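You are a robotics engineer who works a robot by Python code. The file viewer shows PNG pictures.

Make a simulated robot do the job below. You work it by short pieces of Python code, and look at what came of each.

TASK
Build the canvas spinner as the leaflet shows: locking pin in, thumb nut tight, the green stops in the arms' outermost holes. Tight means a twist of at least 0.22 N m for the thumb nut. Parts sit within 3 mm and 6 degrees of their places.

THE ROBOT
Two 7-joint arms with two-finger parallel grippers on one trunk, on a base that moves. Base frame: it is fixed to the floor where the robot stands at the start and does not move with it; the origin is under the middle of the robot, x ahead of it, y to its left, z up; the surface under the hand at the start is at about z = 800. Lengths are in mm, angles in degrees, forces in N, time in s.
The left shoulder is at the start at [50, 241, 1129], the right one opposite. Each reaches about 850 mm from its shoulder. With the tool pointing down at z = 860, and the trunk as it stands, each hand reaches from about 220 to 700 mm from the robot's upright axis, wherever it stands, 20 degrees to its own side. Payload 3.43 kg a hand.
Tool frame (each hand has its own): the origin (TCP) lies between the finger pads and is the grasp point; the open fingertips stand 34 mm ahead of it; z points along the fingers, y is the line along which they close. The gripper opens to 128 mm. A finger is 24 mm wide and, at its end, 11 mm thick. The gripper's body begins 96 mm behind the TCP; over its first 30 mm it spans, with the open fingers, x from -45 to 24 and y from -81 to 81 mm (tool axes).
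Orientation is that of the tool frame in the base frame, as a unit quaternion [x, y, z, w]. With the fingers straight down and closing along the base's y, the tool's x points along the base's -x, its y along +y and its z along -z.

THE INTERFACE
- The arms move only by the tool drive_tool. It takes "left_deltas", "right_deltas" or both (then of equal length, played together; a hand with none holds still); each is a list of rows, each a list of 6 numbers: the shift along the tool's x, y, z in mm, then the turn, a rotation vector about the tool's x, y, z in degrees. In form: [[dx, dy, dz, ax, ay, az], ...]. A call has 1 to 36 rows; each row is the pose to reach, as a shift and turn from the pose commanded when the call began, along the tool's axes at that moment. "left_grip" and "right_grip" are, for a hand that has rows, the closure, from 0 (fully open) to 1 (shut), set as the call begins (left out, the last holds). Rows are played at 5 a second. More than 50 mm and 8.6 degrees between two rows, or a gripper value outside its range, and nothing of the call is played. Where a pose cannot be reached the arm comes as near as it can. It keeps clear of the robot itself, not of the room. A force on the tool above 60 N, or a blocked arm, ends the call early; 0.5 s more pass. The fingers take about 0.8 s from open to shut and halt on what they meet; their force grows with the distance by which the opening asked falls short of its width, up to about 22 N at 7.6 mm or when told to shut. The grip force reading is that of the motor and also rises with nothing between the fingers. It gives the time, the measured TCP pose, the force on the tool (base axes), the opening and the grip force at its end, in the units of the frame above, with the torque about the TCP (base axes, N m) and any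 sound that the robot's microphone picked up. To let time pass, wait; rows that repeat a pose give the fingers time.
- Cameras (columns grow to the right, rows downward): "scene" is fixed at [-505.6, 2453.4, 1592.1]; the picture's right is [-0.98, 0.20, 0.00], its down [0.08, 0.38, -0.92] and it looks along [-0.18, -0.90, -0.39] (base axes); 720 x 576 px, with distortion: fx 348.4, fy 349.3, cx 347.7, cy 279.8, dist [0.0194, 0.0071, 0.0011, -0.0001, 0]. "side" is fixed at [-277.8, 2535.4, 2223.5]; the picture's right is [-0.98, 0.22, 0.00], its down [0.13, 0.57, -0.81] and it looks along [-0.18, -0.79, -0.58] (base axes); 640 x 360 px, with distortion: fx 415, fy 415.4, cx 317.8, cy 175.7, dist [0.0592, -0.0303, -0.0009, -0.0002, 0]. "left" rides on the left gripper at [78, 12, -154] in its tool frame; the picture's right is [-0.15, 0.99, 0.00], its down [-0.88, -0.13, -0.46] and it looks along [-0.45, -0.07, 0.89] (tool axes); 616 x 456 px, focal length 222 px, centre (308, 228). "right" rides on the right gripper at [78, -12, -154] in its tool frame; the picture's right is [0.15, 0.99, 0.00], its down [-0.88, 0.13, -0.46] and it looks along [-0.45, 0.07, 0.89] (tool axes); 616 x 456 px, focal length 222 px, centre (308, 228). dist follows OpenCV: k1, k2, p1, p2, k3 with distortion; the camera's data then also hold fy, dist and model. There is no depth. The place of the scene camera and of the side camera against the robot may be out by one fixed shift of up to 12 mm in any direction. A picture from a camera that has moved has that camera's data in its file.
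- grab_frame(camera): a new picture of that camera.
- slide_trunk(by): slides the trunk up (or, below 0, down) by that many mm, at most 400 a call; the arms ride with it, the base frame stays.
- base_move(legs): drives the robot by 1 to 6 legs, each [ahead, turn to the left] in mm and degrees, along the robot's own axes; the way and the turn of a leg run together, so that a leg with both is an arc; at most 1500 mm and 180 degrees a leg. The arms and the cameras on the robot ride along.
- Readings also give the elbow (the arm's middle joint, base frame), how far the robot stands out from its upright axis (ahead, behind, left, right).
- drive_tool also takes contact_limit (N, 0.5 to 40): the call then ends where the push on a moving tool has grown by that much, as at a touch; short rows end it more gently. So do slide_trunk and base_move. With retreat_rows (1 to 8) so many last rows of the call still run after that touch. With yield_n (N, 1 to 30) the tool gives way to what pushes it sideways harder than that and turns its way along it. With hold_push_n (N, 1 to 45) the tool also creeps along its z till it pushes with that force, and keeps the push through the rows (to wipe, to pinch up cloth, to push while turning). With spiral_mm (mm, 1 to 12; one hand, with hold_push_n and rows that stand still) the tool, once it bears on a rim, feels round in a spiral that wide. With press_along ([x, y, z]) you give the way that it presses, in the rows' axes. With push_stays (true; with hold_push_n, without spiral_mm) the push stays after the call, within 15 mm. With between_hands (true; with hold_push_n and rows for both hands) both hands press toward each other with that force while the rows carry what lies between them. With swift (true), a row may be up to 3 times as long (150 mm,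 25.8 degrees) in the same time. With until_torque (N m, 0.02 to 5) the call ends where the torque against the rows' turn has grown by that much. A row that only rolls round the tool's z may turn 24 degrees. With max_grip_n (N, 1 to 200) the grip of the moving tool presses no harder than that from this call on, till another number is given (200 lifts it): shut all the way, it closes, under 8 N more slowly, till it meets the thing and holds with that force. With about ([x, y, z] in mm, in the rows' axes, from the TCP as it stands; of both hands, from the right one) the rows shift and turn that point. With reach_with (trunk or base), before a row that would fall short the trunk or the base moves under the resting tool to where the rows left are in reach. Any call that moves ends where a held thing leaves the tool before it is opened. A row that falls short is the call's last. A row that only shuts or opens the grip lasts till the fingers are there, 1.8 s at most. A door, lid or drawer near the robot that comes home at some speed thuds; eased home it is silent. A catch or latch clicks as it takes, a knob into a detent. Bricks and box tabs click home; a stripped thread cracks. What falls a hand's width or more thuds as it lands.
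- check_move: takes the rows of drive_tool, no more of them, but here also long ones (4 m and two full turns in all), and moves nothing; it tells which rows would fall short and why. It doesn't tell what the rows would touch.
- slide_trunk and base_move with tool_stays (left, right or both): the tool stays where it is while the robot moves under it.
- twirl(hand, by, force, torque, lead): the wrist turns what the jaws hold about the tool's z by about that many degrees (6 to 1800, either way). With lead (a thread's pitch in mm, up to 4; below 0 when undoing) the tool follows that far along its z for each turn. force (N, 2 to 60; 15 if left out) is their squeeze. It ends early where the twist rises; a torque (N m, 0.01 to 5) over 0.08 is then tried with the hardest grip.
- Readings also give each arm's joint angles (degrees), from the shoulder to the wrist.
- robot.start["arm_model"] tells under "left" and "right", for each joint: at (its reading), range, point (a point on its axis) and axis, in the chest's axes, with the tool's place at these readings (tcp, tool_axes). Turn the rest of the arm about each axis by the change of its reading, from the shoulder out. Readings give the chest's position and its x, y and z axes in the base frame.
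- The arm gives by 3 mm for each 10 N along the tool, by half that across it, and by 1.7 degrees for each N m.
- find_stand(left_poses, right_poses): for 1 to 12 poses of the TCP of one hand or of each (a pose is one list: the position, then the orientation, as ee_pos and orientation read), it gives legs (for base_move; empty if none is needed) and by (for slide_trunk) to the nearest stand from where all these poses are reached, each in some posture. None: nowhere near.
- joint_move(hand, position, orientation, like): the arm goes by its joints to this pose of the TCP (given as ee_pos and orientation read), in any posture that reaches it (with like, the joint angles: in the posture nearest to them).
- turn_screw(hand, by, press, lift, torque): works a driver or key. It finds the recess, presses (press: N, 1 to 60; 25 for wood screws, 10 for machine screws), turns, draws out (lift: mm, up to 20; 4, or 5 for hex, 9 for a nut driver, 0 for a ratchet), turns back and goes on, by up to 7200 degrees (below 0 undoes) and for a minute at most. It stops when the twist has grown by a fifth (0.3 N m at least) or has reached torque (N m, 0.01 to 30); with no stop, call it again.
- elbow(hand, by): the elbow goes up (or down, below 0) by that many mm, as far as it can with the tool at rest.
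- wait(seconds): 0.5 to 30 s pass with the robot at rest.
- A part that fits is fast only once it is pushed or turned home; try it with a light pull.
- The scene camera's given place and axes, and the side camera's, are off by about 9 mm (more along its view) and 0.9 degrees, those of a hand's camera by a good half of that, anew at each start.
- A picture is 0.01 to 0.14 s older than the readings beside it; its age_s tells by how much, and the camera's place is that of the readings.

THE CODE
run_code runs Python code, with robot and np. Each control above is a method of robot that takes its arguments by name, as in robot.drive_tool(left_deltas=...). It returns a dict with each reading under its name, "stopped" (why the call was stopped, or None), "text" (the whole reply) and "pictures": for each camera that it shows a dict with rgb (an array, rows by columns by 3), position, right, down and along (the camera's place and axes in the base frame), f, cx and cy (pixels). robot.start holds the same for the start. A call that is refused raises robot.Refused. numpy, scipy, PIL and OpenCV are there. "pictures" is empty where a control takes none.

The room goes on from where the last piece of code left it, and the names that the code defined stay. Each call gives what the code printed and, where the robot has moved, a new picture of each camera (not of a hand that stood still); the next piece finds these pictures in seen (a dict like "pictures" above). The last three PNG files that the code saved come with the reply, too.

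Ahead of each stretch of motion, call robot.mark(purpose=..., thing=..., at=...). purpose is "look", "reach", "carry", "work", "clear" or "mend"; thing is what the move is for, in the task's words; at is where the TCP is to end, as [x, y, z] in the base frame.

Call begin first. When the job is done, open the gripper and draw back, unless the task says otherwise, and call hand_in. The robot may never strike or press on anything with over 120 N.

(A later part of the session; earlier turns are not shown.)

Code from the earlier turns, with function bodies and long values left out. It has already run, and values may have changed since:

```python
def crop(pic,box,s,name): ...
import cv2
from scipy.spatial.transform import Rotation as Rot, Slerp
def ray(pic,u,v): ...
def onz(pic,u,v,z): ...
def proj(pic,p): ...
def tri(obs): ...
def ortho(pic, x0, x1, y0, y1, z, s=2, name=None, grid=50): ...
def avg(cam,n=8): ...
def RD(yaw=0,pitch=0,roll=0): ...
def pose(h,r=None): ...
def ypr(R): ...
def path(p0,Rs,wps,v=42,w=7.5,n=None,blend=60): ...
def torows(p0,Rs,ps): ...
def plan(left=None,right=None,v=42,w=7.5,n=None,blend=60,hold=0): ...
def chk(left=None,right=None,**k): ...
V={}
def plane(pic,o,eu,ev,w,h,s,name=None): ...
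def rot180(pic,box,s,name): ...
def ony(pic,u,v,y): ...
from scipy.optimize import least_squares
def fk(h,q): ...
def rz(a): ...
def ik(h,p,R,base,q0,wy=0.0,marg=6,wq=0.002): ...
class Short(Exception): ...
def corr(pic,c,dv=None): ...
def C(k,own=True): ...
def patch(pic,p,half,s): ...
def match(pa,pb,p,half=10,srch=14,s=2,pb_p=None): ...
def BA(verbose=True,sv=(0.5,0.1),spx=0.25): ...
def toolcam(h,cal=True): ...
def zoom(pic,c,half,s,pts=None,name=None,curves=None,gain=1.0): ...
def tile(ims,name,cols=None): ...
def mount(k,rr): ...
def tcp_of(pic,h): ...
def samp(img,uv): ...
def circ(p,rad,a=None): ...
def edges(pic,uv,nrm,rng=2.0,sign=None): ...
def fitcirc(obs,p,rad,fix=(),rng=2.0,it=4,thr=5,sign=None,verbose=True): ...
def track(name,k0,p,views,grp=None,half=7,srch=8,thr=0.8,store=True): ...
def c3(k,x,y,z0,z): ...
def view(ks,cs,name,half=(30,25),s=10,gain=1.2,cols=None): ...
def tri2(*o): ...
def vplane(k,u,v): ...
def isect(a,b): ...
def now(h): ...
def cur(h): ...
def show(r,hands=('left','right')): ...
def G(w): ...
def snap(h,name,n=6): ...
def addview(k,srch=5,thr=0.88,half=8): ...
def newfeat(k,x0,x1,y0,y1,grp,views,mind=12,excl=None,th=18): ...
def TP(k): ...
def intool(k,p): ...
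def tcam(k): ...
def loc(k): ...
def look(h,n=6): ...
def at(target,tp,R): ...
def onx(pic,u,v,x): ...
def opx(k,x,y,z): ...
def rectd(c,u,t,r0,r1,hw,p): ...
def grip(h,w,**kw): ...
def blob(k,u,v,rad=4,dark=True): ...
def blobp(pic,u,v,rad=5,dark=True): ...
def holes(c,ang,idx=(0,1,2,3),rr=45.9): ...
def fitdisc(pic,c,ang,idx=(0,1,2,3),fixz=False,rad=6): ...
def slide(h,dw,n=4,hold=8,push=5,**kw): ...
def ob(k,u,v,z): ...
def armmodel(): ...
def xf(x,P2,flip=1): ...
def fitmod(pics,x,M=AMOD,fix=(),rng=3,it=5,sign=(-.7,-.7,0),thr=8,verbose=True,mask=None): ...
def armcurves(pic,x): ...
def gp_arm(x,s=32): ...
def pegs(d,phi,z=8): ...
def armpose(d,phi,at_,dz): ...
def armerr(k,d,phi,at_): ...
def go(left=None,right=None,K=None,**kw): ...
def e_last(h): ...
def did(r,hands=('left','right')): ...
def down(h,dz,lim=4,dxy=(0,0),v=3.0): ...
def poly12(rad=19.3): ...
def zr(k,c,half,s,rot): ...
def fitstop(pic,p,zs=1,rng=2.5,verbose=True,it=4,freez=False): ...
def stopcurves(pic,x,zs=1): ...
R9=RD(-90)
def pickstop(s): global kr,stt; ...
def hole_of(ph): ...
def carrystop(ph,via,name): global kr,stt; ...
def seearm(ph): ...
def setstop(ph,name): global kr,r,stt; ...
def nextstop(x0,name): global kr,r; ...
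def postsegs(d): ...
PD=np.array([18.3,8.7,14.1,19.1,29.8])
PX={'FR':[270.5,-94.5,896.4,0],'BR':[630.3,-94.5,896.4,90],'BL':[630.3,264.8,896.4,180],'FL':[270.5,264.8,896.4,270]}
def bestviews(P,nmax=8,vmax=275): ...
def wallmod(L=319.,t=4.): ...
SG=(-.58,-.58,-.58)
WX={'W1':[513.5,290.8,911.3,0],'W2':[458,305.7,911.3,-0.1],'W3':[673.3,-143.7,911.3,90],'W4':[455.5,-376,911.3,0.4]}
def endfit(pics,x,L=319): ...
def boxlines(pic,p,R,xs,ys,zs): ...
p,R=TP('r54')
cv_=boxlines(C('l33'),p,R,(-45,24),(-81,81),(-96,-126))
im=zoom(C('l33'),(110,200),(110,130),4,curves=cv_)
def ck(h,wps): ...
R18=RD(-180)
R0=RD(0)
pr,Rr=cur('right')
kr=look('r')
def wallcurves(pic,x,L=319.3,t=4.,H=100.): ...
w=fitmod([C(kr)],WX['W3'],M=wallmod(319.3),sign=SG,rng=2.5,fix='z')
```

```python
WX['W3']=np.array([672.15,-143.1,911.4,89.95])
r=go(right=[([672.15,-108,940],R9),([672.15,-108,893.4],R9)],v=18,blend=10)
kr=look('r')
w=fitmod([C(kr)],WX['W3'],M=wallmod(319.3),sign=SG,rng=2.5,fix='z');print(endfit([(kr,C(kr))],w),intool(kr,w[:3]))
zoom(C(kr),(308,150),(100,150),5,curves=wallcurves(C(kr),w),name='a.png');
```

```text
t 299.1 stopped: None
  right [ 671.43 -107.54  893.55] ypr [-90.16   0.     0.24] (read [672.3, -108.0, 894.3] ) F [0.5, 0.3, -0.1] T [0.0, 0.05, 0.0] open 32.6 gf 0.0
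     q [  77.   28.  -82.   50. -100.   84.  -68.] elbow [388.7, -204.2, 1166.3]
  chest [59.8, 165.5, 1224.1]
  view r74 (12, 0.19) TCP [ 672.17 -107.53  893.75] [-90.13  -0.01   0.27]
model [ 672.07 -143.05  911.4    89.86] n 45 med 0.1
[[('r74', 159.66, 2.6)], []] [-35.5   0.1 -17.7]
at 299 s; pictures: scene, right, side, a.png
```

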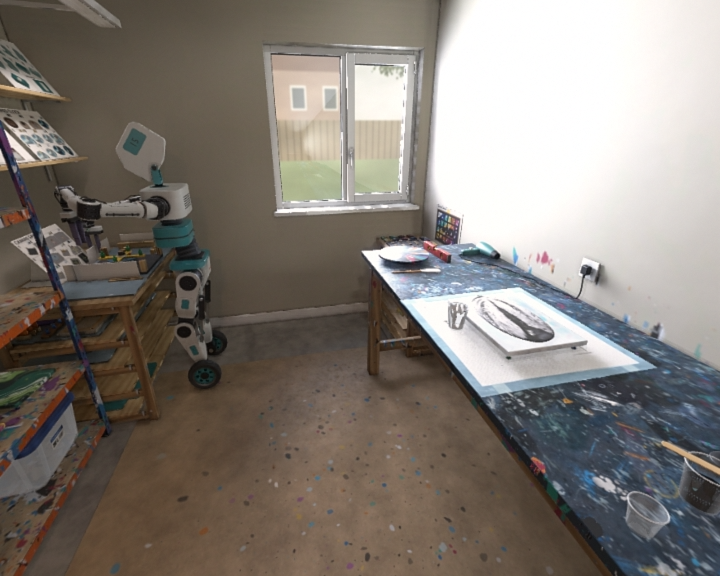

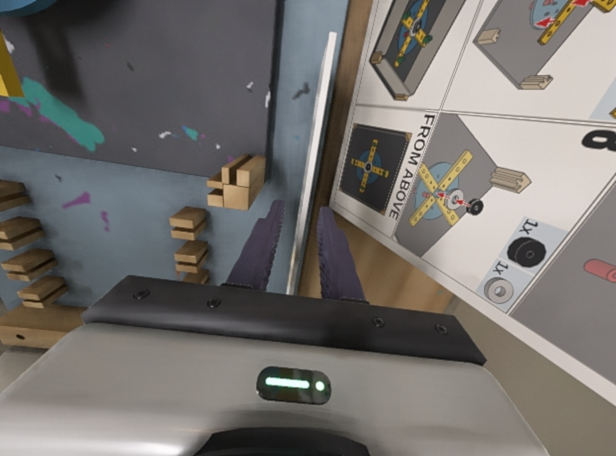

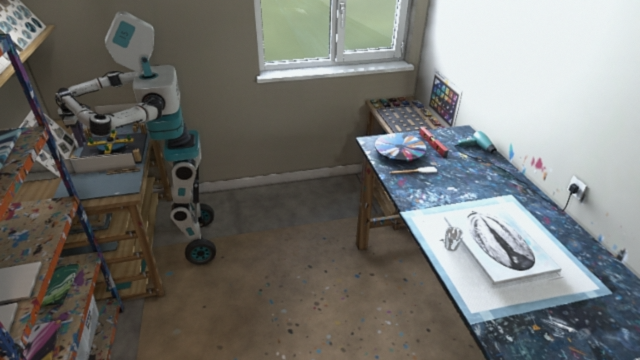

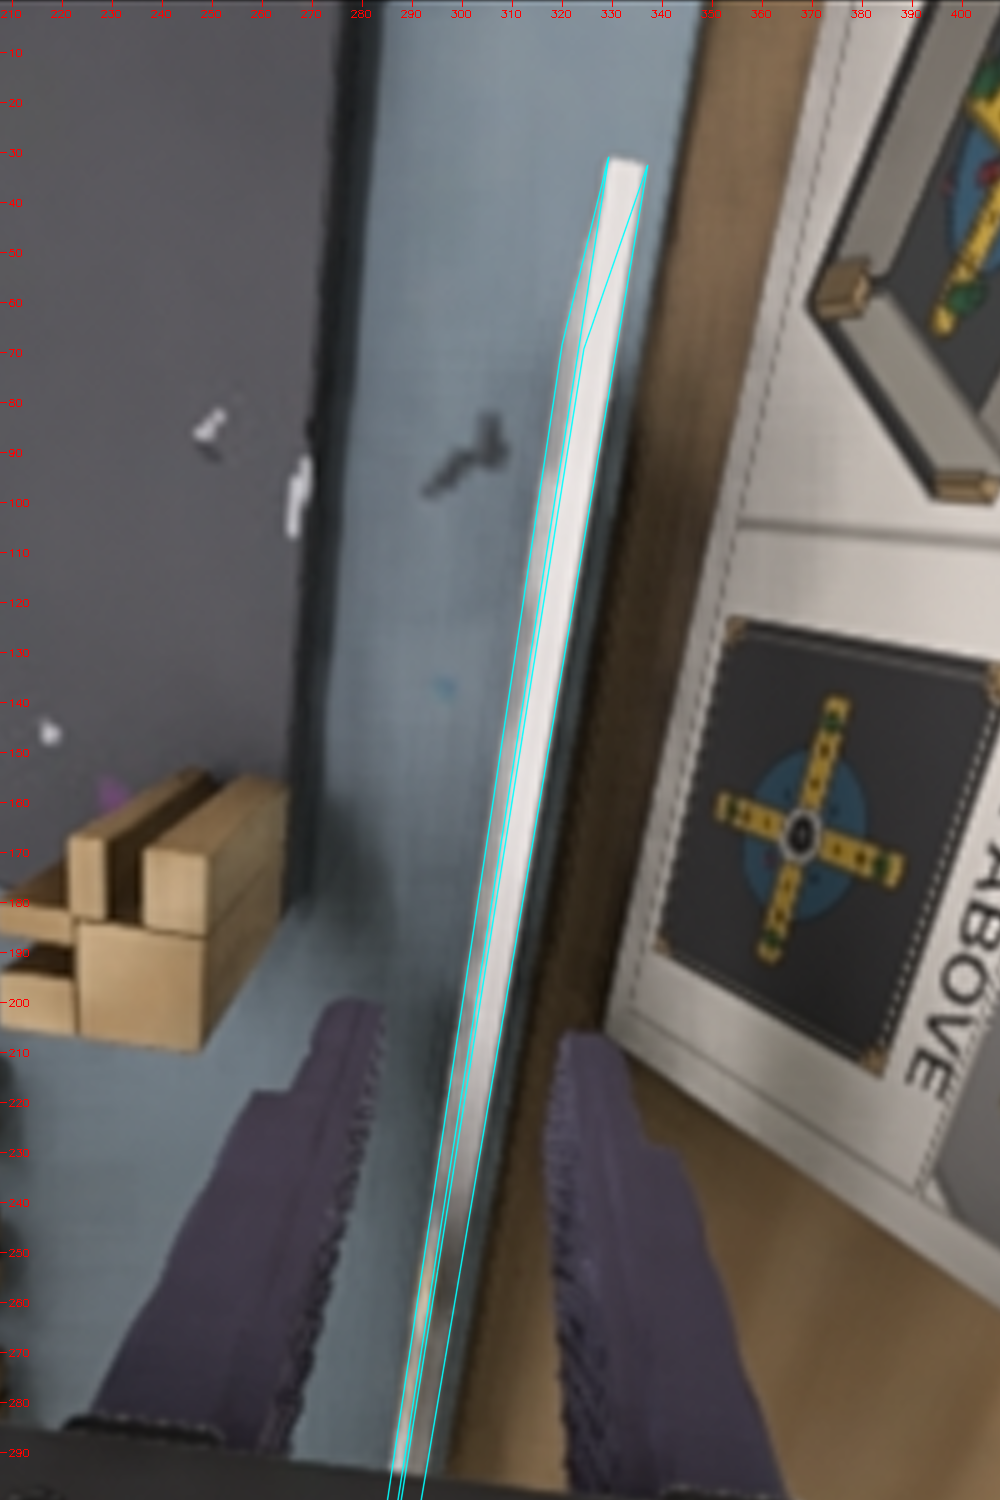

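```python
WL,WT,WH=319.3,4.0,100.0
def wall_tool(k,x,sg=None):
    # wall frame (x along length toward the camera side, z down like the tool), origin top centre, in the tool frame
    p,R=TP(k);Rw=rz(x[3])@np.diag([1,-1,-1.])
    if (R.T@Rw)[0,0]<0: Rw=Rw@np.diag([-1,-1,1.])
    return R.T@(x[:3]-p),R.T@Rw
def wbox(pic,o,Rw,n=20):
    out=[]
    for s in (-WT/2,WT/2):
        P=np.array([[-WL/2,s,0],[WL/2,s,0],[WL/2,s,WH],[-WL/2,s,WH],[-WL/2,s,0]])@Rw.T+o
        P=np.concatenate([np.linspace(a,b,n) for a,b in zip(P[:-1],P[1:])])
        ok=(P-pic['position'])@np.array(pic['along'])>15
        out.append(proj(pic,P[ok]))
    return out
def fitheld(k,o,Rw,free=(0,1,5),x0=None,rng=2.5,verbose=True,bottom=False):
    pic=tcam(k);cy=np.sign(pic['position'][1])
    x0=-o[0]+20 if x0 is None else x0
    xs=np.linspace(x0,WL/2-2,40)
    P=[];N=[];Tg=[]
    for s in (-1,1):
        for x in xs: P.append([x,s*WT/2,0]);N.append([0,s,0]);Tg.append([1,0,0])
    for u in np.linspace(-1,1,9): P.append([WL/2,u,0]);N.append([1,0,0]);Tg.append([0,1,0])
    if bottom:
        for x in xs: P.append([x,cy*WT/2,WH]);N.append([0,cy,0]);Tg.append([1,0,0])
    P,N,Tg=map(lambda a:np.array(a,float),(P,N,Tg));d=np.zeros(6)
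    def pose(d):
        dR=Rot.from_rotvec(np.radians(d[3:])).as_matrix();return dR@o+d[:3],dR@Rw
    for it in range(5):
        oo,RR=pose(d);uv=proj(pic,P@RR.T+oo);tg=proj(pic,(P+.1*Tg)@RR.T+oo)-uv
        n=np.c_[tg[:,1],-tg[:,0]];n/=np.linalg.norm(n,axis=1,keepdims=True)
        n*=np.sign(((proj(pic,(P+.1*N)@RR.T+oo)-uv)*n).sum(1))[:,None]
        e,g=edges(pic,uv,n,rng,SG);m=(g>7)&(uv[:,1]>3)
        def f(y):
            dd=d.copy();dd[list(free)]=y;oo,RR=pose(dd)
            return ((proj(pic,P[m]@RR.T+oo)-e[m])*n[m]).sum(1)
        s=least_squares(f,d[list(free)],loss='cauchy',f_scale=.3);d[list(free)]=s.x;rng=max(1.1,rng*.65)
    oo,RR=pose(d)
    if verbose:
        with np.printoptions(precision=2,suppress=True): print('held d',d,'n',m.sum(),'med',round(float(np.median(abs(s.fun))),2),'o',oo,'rv',np.degrees(Rot.from_matrix(RR).as_rotvec()))
    return oo,RR
o0,Rw0=wall_tool(kr,w);print(o0,np.degrees(Rot.from_matrix(Rw0).as_rotvec()))
r=grip('right',0)
kr=look('r')
o1,Rw1=wall_tool(kr,w);print(o1,np.degrees(Rot.from_matrix(Rw1).as_rotvec()))
# the pads set the wall's lean
rv=Rot.from_matrix(Rw1).as_rotvec();rv[0]=0;Rw1=Rot.from_rotvec(rv).as_matrix()
wo,wR=fitheld(kr,o1,Rw1)
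fitheld(kr,wo,wR,free=(0,1,3,5),bottom=True,rng=1.5)
zoom(C(kr),(308,150),(100,150),5,curves=wbox(tcam(kr),wo,wR),name='a.png');
```

```text
[-35.5   0.1 -17.7] [ 0.3 -0.   0. ]
t 299.8 stopped: None
  right [ 672.78 -107.01  894.2 ] ypr [-90.14   0.1    0.29] (read [672.7, -106.7, 894.5] ) F [0.1, -0.2, 1.2] T [0.0, -0.04, 0.02] open 3.6 gf 21.7
     q [  77.   28.  -82.   50. -100.   84.  -68.] elbow [386.7, -205.4, 1164.5]
  chest [59.7, 165.6, 1224.1]
  view r75 (12, 0.16) TCP [ 672.5  -106.91  894.28] [-90.09   0.05   0.24]
[-36.2  -0.3 -17.1] [0.2 0.  0.1]
held d [-0.17  0.28  0.    0.    0.   -0.05] n 89 med 0.1 o [-36.33   0.01 -17.09] rv [0.   0.05 0.  ]
held d [ 0.01 -0.    0.   -0.    0.    0.  ] n 129 med 0.1 o [-36.33   0.01 -17.09] rv [-0.    0.05  0.  ]
at 300 s; pictures: scene, right, side, a.png
```

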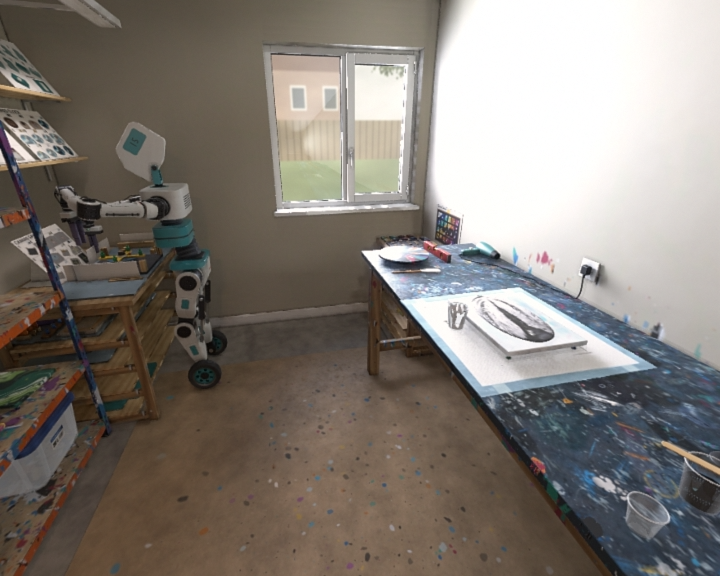

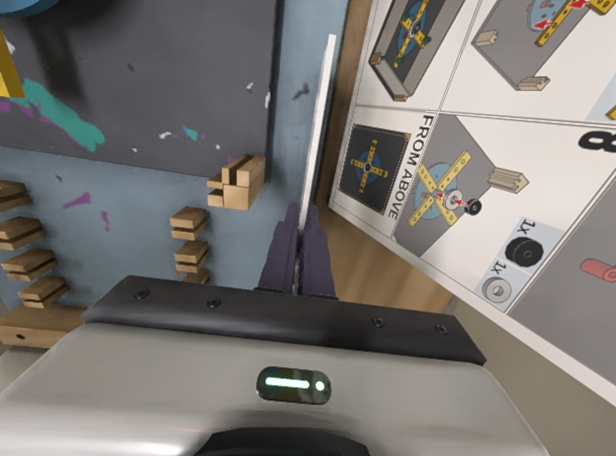

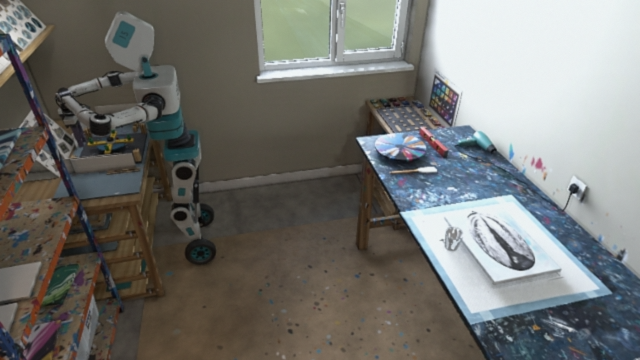

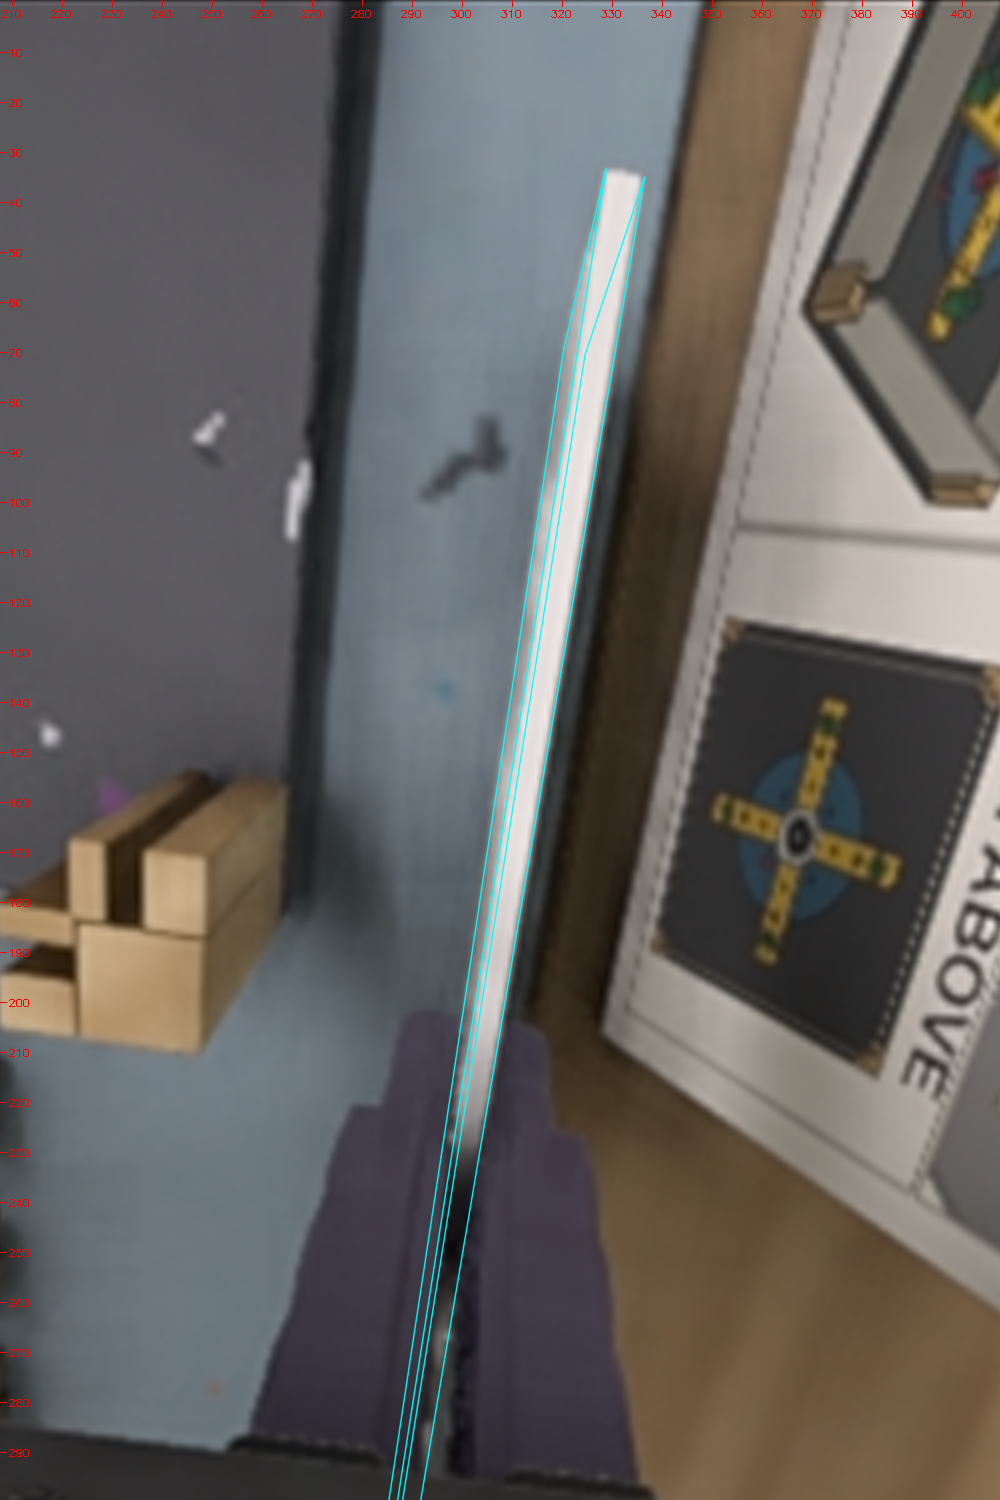

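```python
ZP=896.2
def slotpt(n,axis):
    # centre of the slot's blind end; axis: 'x' or 'y' = the way the wall runs
    c=[xf(PX[n],np.array([p]))[0] for p in ((18.3,11.4),(11.4,18.3))]
    o=xf(PX[n],np.array([(0.,0.)]))[0]
    i=0 if axis=='x' else 1
    q=max(c,key=lambda q:abs((q-o)[i]));q[2]=ZP;return q
SL={'back':(slotpt('BR','y'),slotpt('BL','y')),'right':(slotpt('FR','x'),slotpt('BR','x')),'left':(slotpt('BL','x'),slotpt('FL','x')),'front':(slotpt('FR','y'),slotpt('FL','y'))}
print(SL)
def slotframe(s):
    a,b=SL[s];ex=(b-a)/np.linalg.norm(b-a);ez=np.array([0,0,-1.]);return (a+b)/2,np.c_[ex,np.cross(ez,ex),ez],np.linalg.norm(b-a)
def wallpose(s,hf,hn,lf=0,ln=0,lon=0):
    # heights of the far and near bottom corners over the post tops, side offsets (slot y), shift toward the near end
    c,Rs,L=slotframe(s)
    f=np.array([-WL/2+lon,lf,-hf]);n=np.array([WL/2+lon,ln,-hn]);ex=(n-f)/np.linalg.norm(n-f)
    ey=np.cross([0,0,1.],ex);ey/=np.linalg.norm(ey);Rl=np.c_[ex,ey,np.cross(ex,ey)]
    Rw=Rs@Rl;top=c+Rs@((f+n)/2)-Rw[:,2]*WH
    R=Rw@wR.T;return top-R@wo,R
def report(s,k=None,pose=None):
    c,Rs,L=slotframe(s);p,R=TP(k) if pose is None else pose;out={}
    for nm,sg in(('far',-1),('near',1)):
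        P=Rs.T@(p+R@(wo+wR@np.array([sg*WL/2,0,WH]))-c)
        out[nm]=np.array([L/2-sg*P[0],P[1],-P[2]])
    lean=np.degrees(np.arcsin((Rs.T@R@wR)[1,2]))
    with np.printoptions(precision=2,suppress=True): print('  [end gap, side, height] far',out['far'],'near',out['near'],'lean %.2f'%lean,' slot y =',Rs[:,1])
    return out
p,R=wallpose('back',4,10);print(p,ypr(R));report('back',pose=(p,R))
pr,Rr=cur('right')
robot.mark(purpose='carry',thing='white wall for the back slots',at=list(map(float,wallpose('back',-66.7,-66.7)[0])))
r=go(right=[(pr+[0,0,106],Rr),(p+[1,-12,16],R),(p,R)],blend=36,v=36)
kr=look('r');wo,wR=fitheld(kr,wo,wR);report('back',kr)
def postcurves(pic,n):
    b,a1,a2,a3,l=PD;P=np.array([(0,0),(l,0),(l,a1),(b,a1),(b,a2),(l,a2),(l,a3),(a3,a3),(a3,l),(a2,l),(a2,b),(a1,b),(a1,l),(0,l),(0,0)],float)
    return [proj(pic,xf(PX[n],P))]
def wallworld(k):
    p,R=TP(k);return p+R@wo,R@wR
def showins(k,post,other=None,opost=None,name='a.png'):
    ims=[];c=proj(C(k),SL_pt(post))[0]
    ims.append(zoom(C(k),c,(45,55),9,curves=wbox(C(k),*wallworld(k))+postcurves(C(k),post),gain=1.1))
    if other:
        c=proj(C(other),SL_pt(opost))[0]
        ims.append(zoom(C(other),c,(45,55),9,curves=wbox(C(other),*wallworld(k))+postcurves(C(other),opost),gain=1.1))
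    tile(ims,name)
SL_pt=lambda n:xf(PX[n],np.array([(15.,15.)]))[0]
kl=look('l');showins(kr,'BL',kl,'BR')
```

```text
{'back': (array([617.9, -75.8, 896.2]), array([618. , 246.3, 896.2])), 'right': (array([289. , -82. , 896.2]), array([611. , -82.7, 896.2])), 'left': (array([611.1, 253.2, 896.2]), array([289.5, 253.2, 896.2])), 'front': (array([282.1, -75.1, 896.2]), array([282.6, 246.3, 896.2]))}
[618.  120.  986.7] [-90.  -1.   0.]
  [end gap, side, height] far [1.41 0.   4.  ] near [ 1.41  0.   10.  ] lean -0.00  slot y = [ 1. -0.  0.]
t 302.7 stopped: None
  right [613.82 118.42 988.29] ypr [-89.75  -1.35  -0.08] (read [615.7, 120.0, 988.2] ) F [-0.8, 0.8, -0.5] T [0.03, -0.02, 0.02] open 3.6 gf 22.7
     q [ 85.  11. -80.  64. -98.  94. -38.] elbow [418.0, -111.6, 1197.5]
  chest [59.8, 165.5, 1224.1]
  view r76 (18, 0.14) TCP [616.16 118.94 988.8 ] [-89.7   -1.41   0.13]
held d [ 0.03  0.1   0.    0.    0.   -0.06] n 89 med 0.1 o [-36.3    0.15 -17.09] rv [ 0.    0.05 -0.06]
  [end gap, side, height] far [ 0.96 -0.24  4.77] near [ 1.91 -2.35 12.89] lean 0.12  slot y = [ 1. -0.  0.]
  view l35 (16, 0.14) TCP [ 491.38  409.52 1092.04] [-0.15  0.2   0.14]
at 303 s; pictures: scene, right, side, a.png
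```

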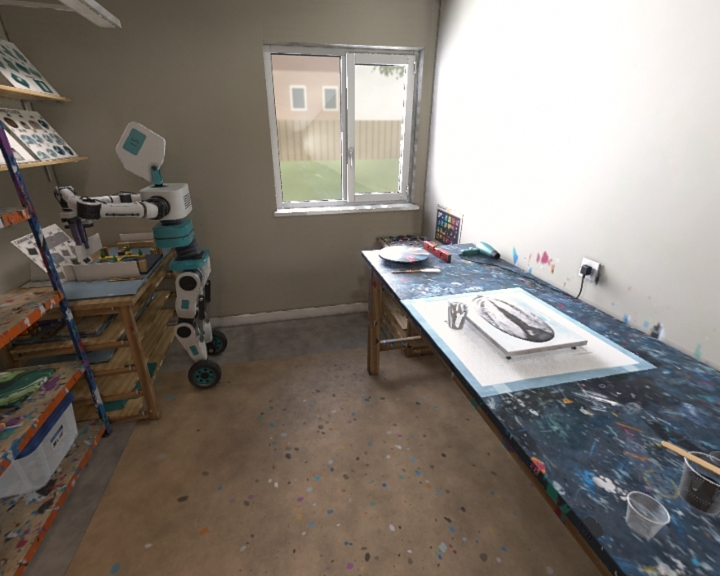

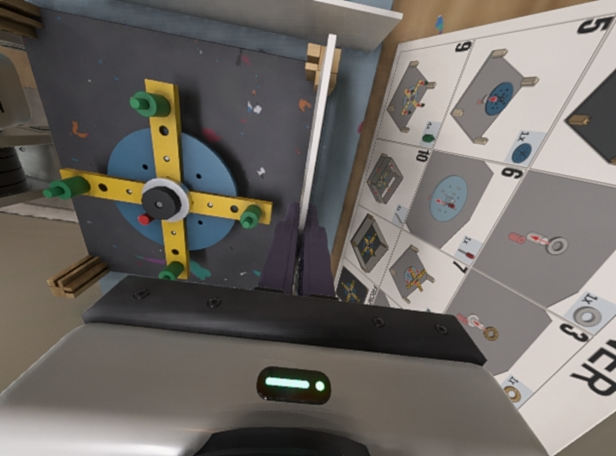

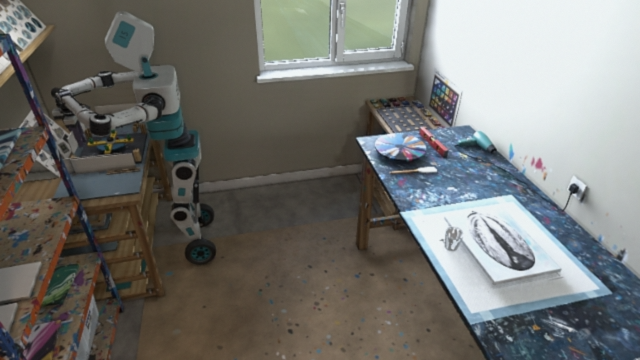

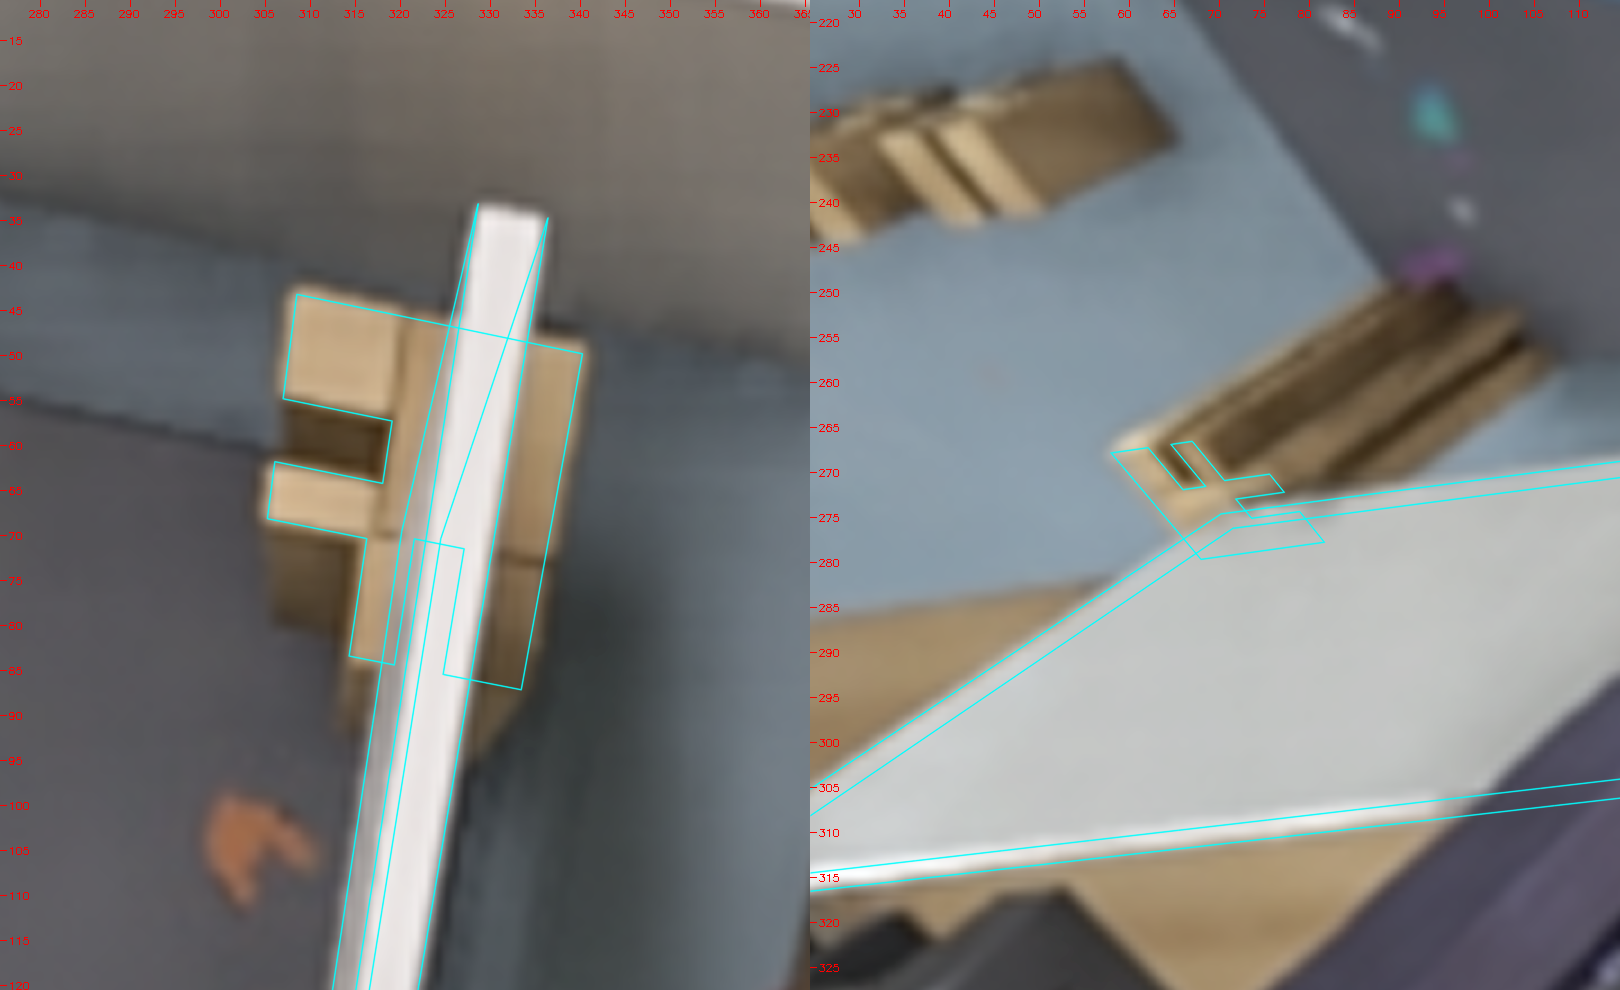

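```python
def padfix(o,Rw):
    rv=Rot.from_matrix(Rw).as_rotvec();rv[0]=rv[2]=0;o=o.copy();o[1]=0;return o,Rot.from_rotvec(rv).as_matrix()
wo,wR=padfix(wo,wR);report('back',kr)
robot.mark(purpose='work',thing='white wall for the back slots',at=list(map(float,wallpose('back',-66.7,-66.7)[0])))
r=go(right=[wallpose('back',2.5,9,lon=-.2),wallpose('back',-4,2.5,lon=-.2)],v=2.5,blend=0,contact_limit=3,comp=False)
kr=look('r');e=report('back',kr)
kl=look('l');showins(kr,'BL',kl,'BR')
```

```text
[end gap, side, height] far [ 0.96 -0.54  4.77] near [ 1.91 -2.34 12.89] lean 0.12  slot y = [ 1. -0.  0.]
t 304.0 stopped: None
  right [618.08 119.99 979.31] ypr [-90.31  -0.94  -0.15] (read [617.6, 119.9, 979.0] ) F [-0.1, -0.1, -1.0] T [0.01, 0.0, -0.03] open 3.6 gf 21.7
     q [ 84.  10. -81.  62. -98.  94. -38.] elbow [418.3, -106.2, 1195.6]
  chest [59.9, 165.5, 1224.1]
  view r77 (17, 0.09) TCP [618.79 119.64 979.41] [-90.2   -0.93  -0.1 ]
  [end gap, side, height] far [ 0.93  0.06 -3.  ] near [1.88 1.05 2.46] lean -0.10  slot y = [ 1. -0.  0.]
  view l36 (16, 0.12) TCP [ 491.37  409.59 1092.06] [-0.15  0.2   0.13]
at 304 s; pictures: scene, right, side, a.png
```

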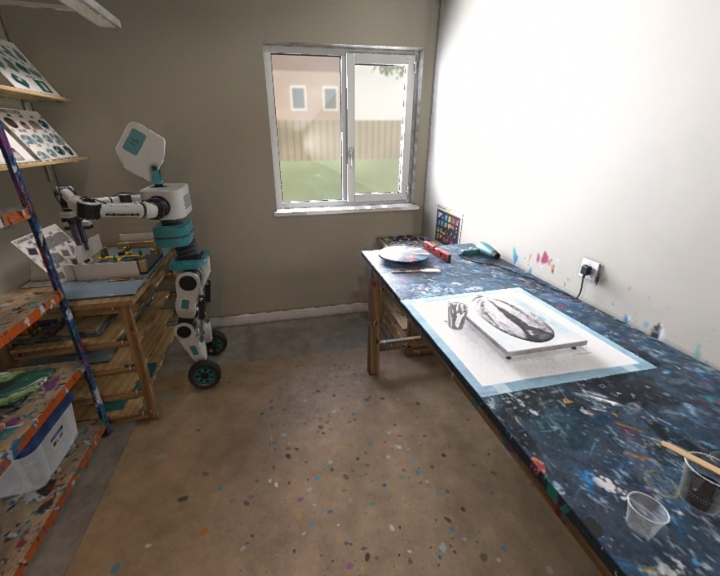

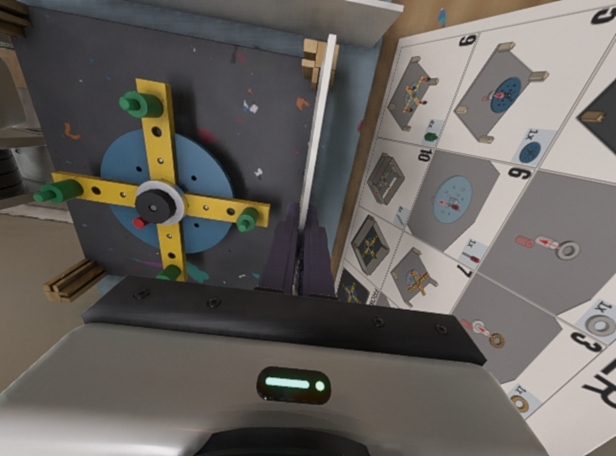

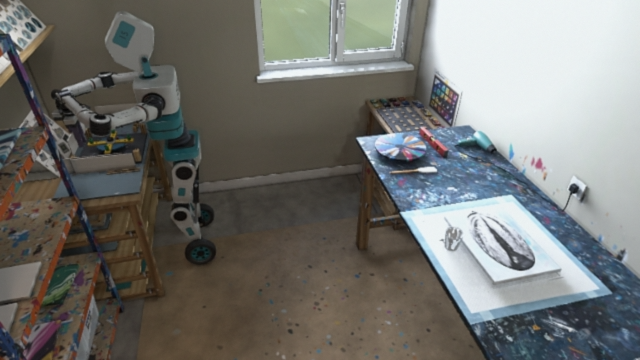

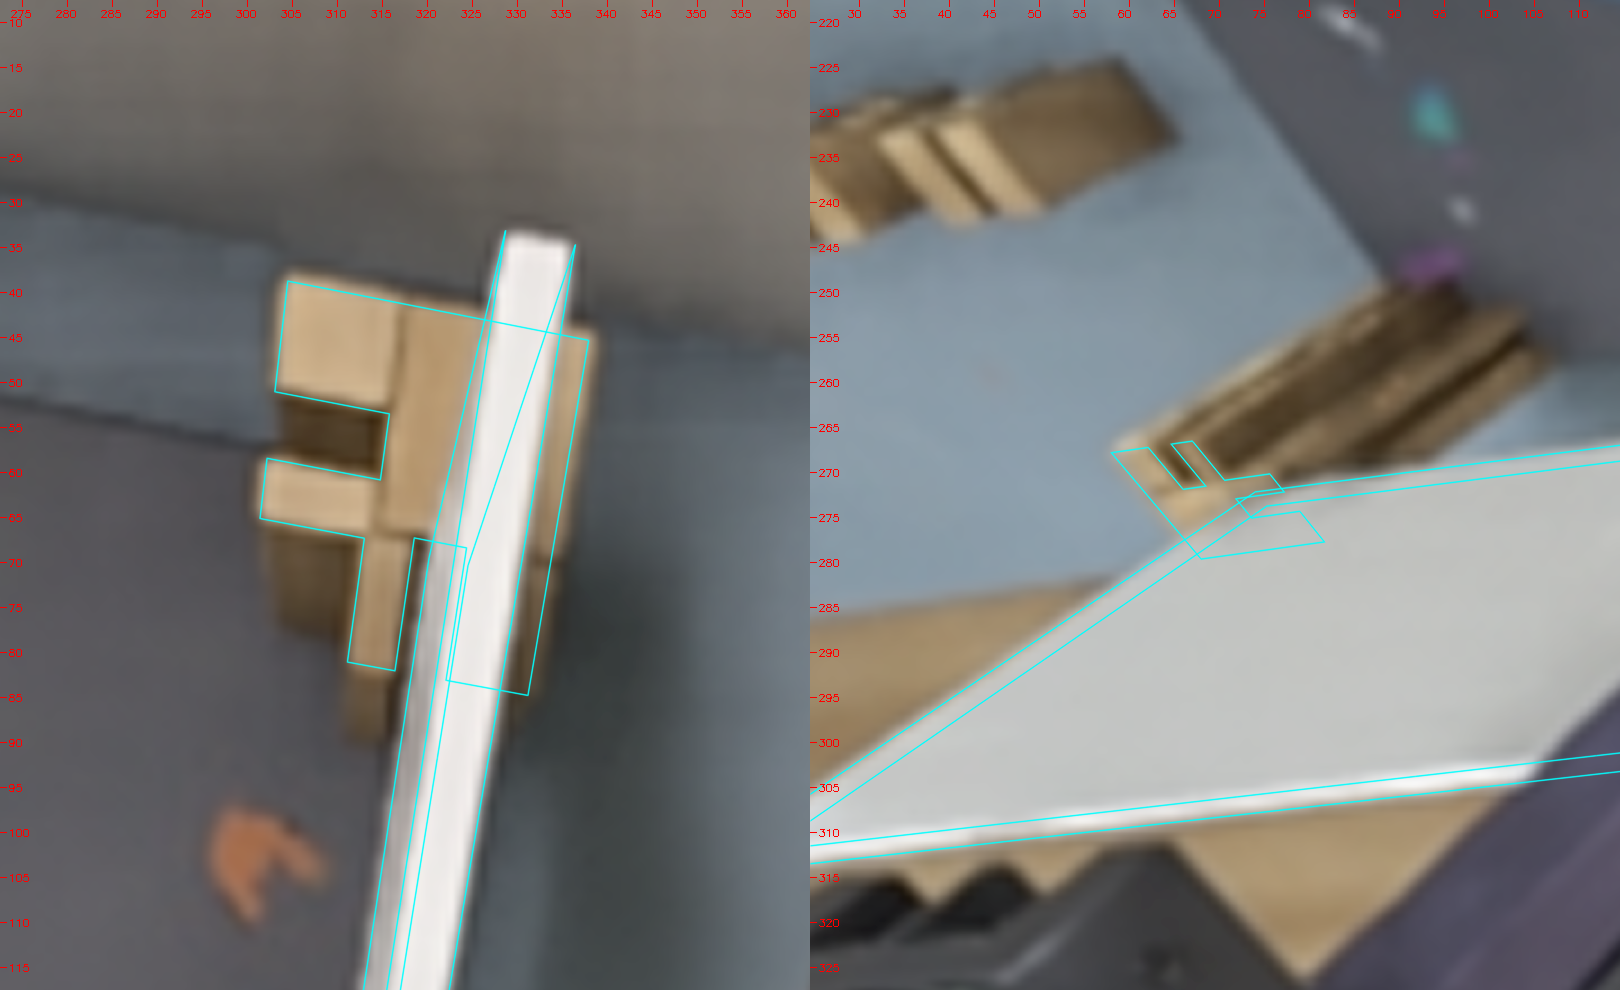

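```python
r=go(right=[wallpose('back',-4.5,1.5,ln=-.1),wallpose('back',-8,-4,ln=-.1)],v=2.2,blend=0,contact_limit=3,comp=False)
kr=look('r');e=report('back',kr)
showins(kr,'BL')
```

```text
t 305.3 stopped: None
  right [618.34 121.72 972.08] ypr [-90.2   -0.91  -0.04] (read [618.1, 120.4, 972.8] ) F [0.5, -0.4, -1.4] T [0.06, 0.0, -0.01] open 3.6 gf 21.4
     q [ 84.  10. -81.  62. -98.  93. -38.] elbow [417.8, -106.5, 1191.9]
  chest [59.9, 165.5, 1224.1]
  view r78 (16, 0.11) TCP [618.23 120.73 972.84] [-90.16  -0.81  -0.18]
  [end gap, side, height] far [ 1.84 -0.48 -9.16] near [ 0.96  0.29 -4.37] lean -0.18  slot y = [ 1. -0.  0.]
at 305 s; pictures: scene, right, side, a.png
```

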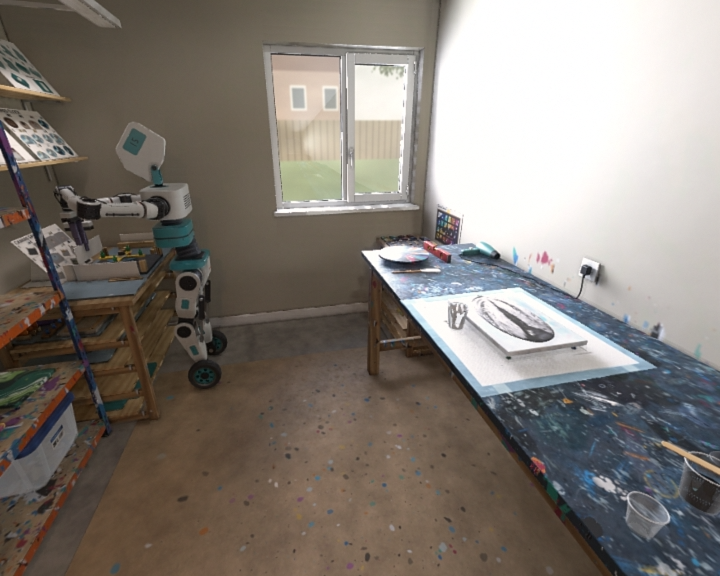

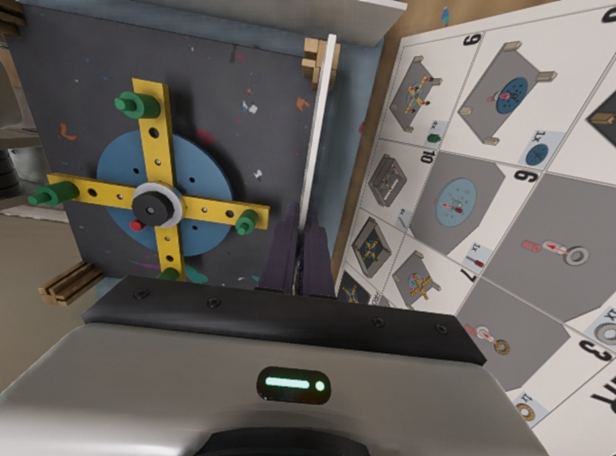

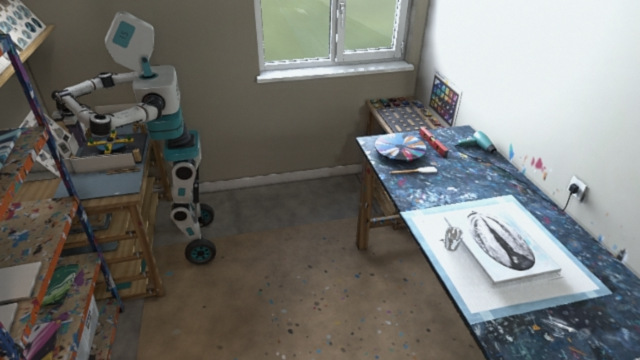

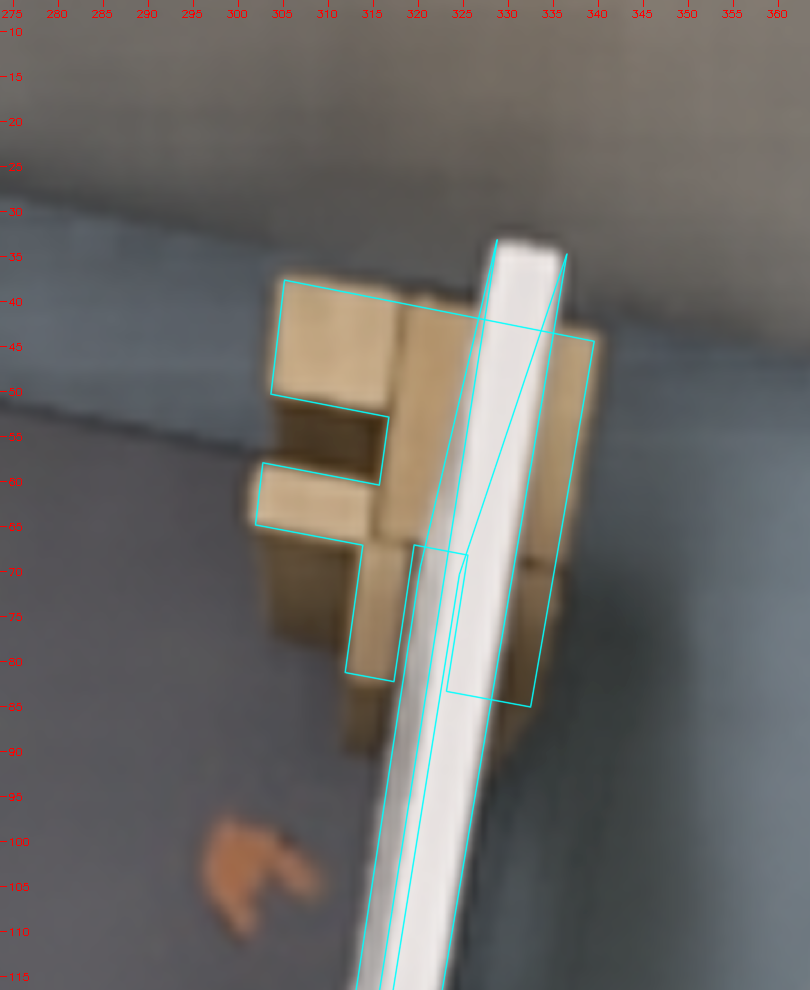

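```python
r=go(right=[wallpose('back',-24,-24),wallpose('back',-68,-68)],v=5,blend=5,contact_limit=5,comp=False)
kr=look('r');e=report('back',kr);fitheld(kr,wo,wR)
kl=look('l');showins(kr,'BL',kl,'BR')
```

```text
t 309.0 stopped: stopped in row 15 (right hand): the force on the tool changed by as much as was asked; the commanded pose now lies on the row's line, as far along as the tool got
  right [618.53 121.06 913.28] ypr [-90.19   0.11   0.11] (read [618.1, 121.7, 912.2] ) F [-0.5, -0.5, 0.0] T [0.04, 0.03, 0.01] open 3.6 gf 22.4
     q [  79.    8.  -84.   60. -102.   88.  -39.] elbow [414.0, -98.3, 1165.8]
   | stopped in row 15 (right hand): the force on the tool changed by as much as was asked; the commanded pose now lies on the row's line, as far along as the tool got
  chest [59.8, 165.5, 1224.1]
  view r79 (9, 0.08) TCP [618.61 121.21 912.87] [-90.18   0.04   0.14]
  [end gap, side, height] far [  1.07   0.32 -66.23] near [  1.7    1.16 -66.19] lean 0.14  slot y = [ 1. -0.  0.]
held d [-0.13  0.18  0.    0.    0.   -0.1 ] n 89 med 0.1 o [-36.43   0.24 -17.09] rv [ 0.    0.05 -0.1 ]
  view l37 (15, 0.12) TCP [ 491.27  409.54 1092.07] [-0.15  0.22  0.14]
at 309 s; pictures: scene, right, side, a.png
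```

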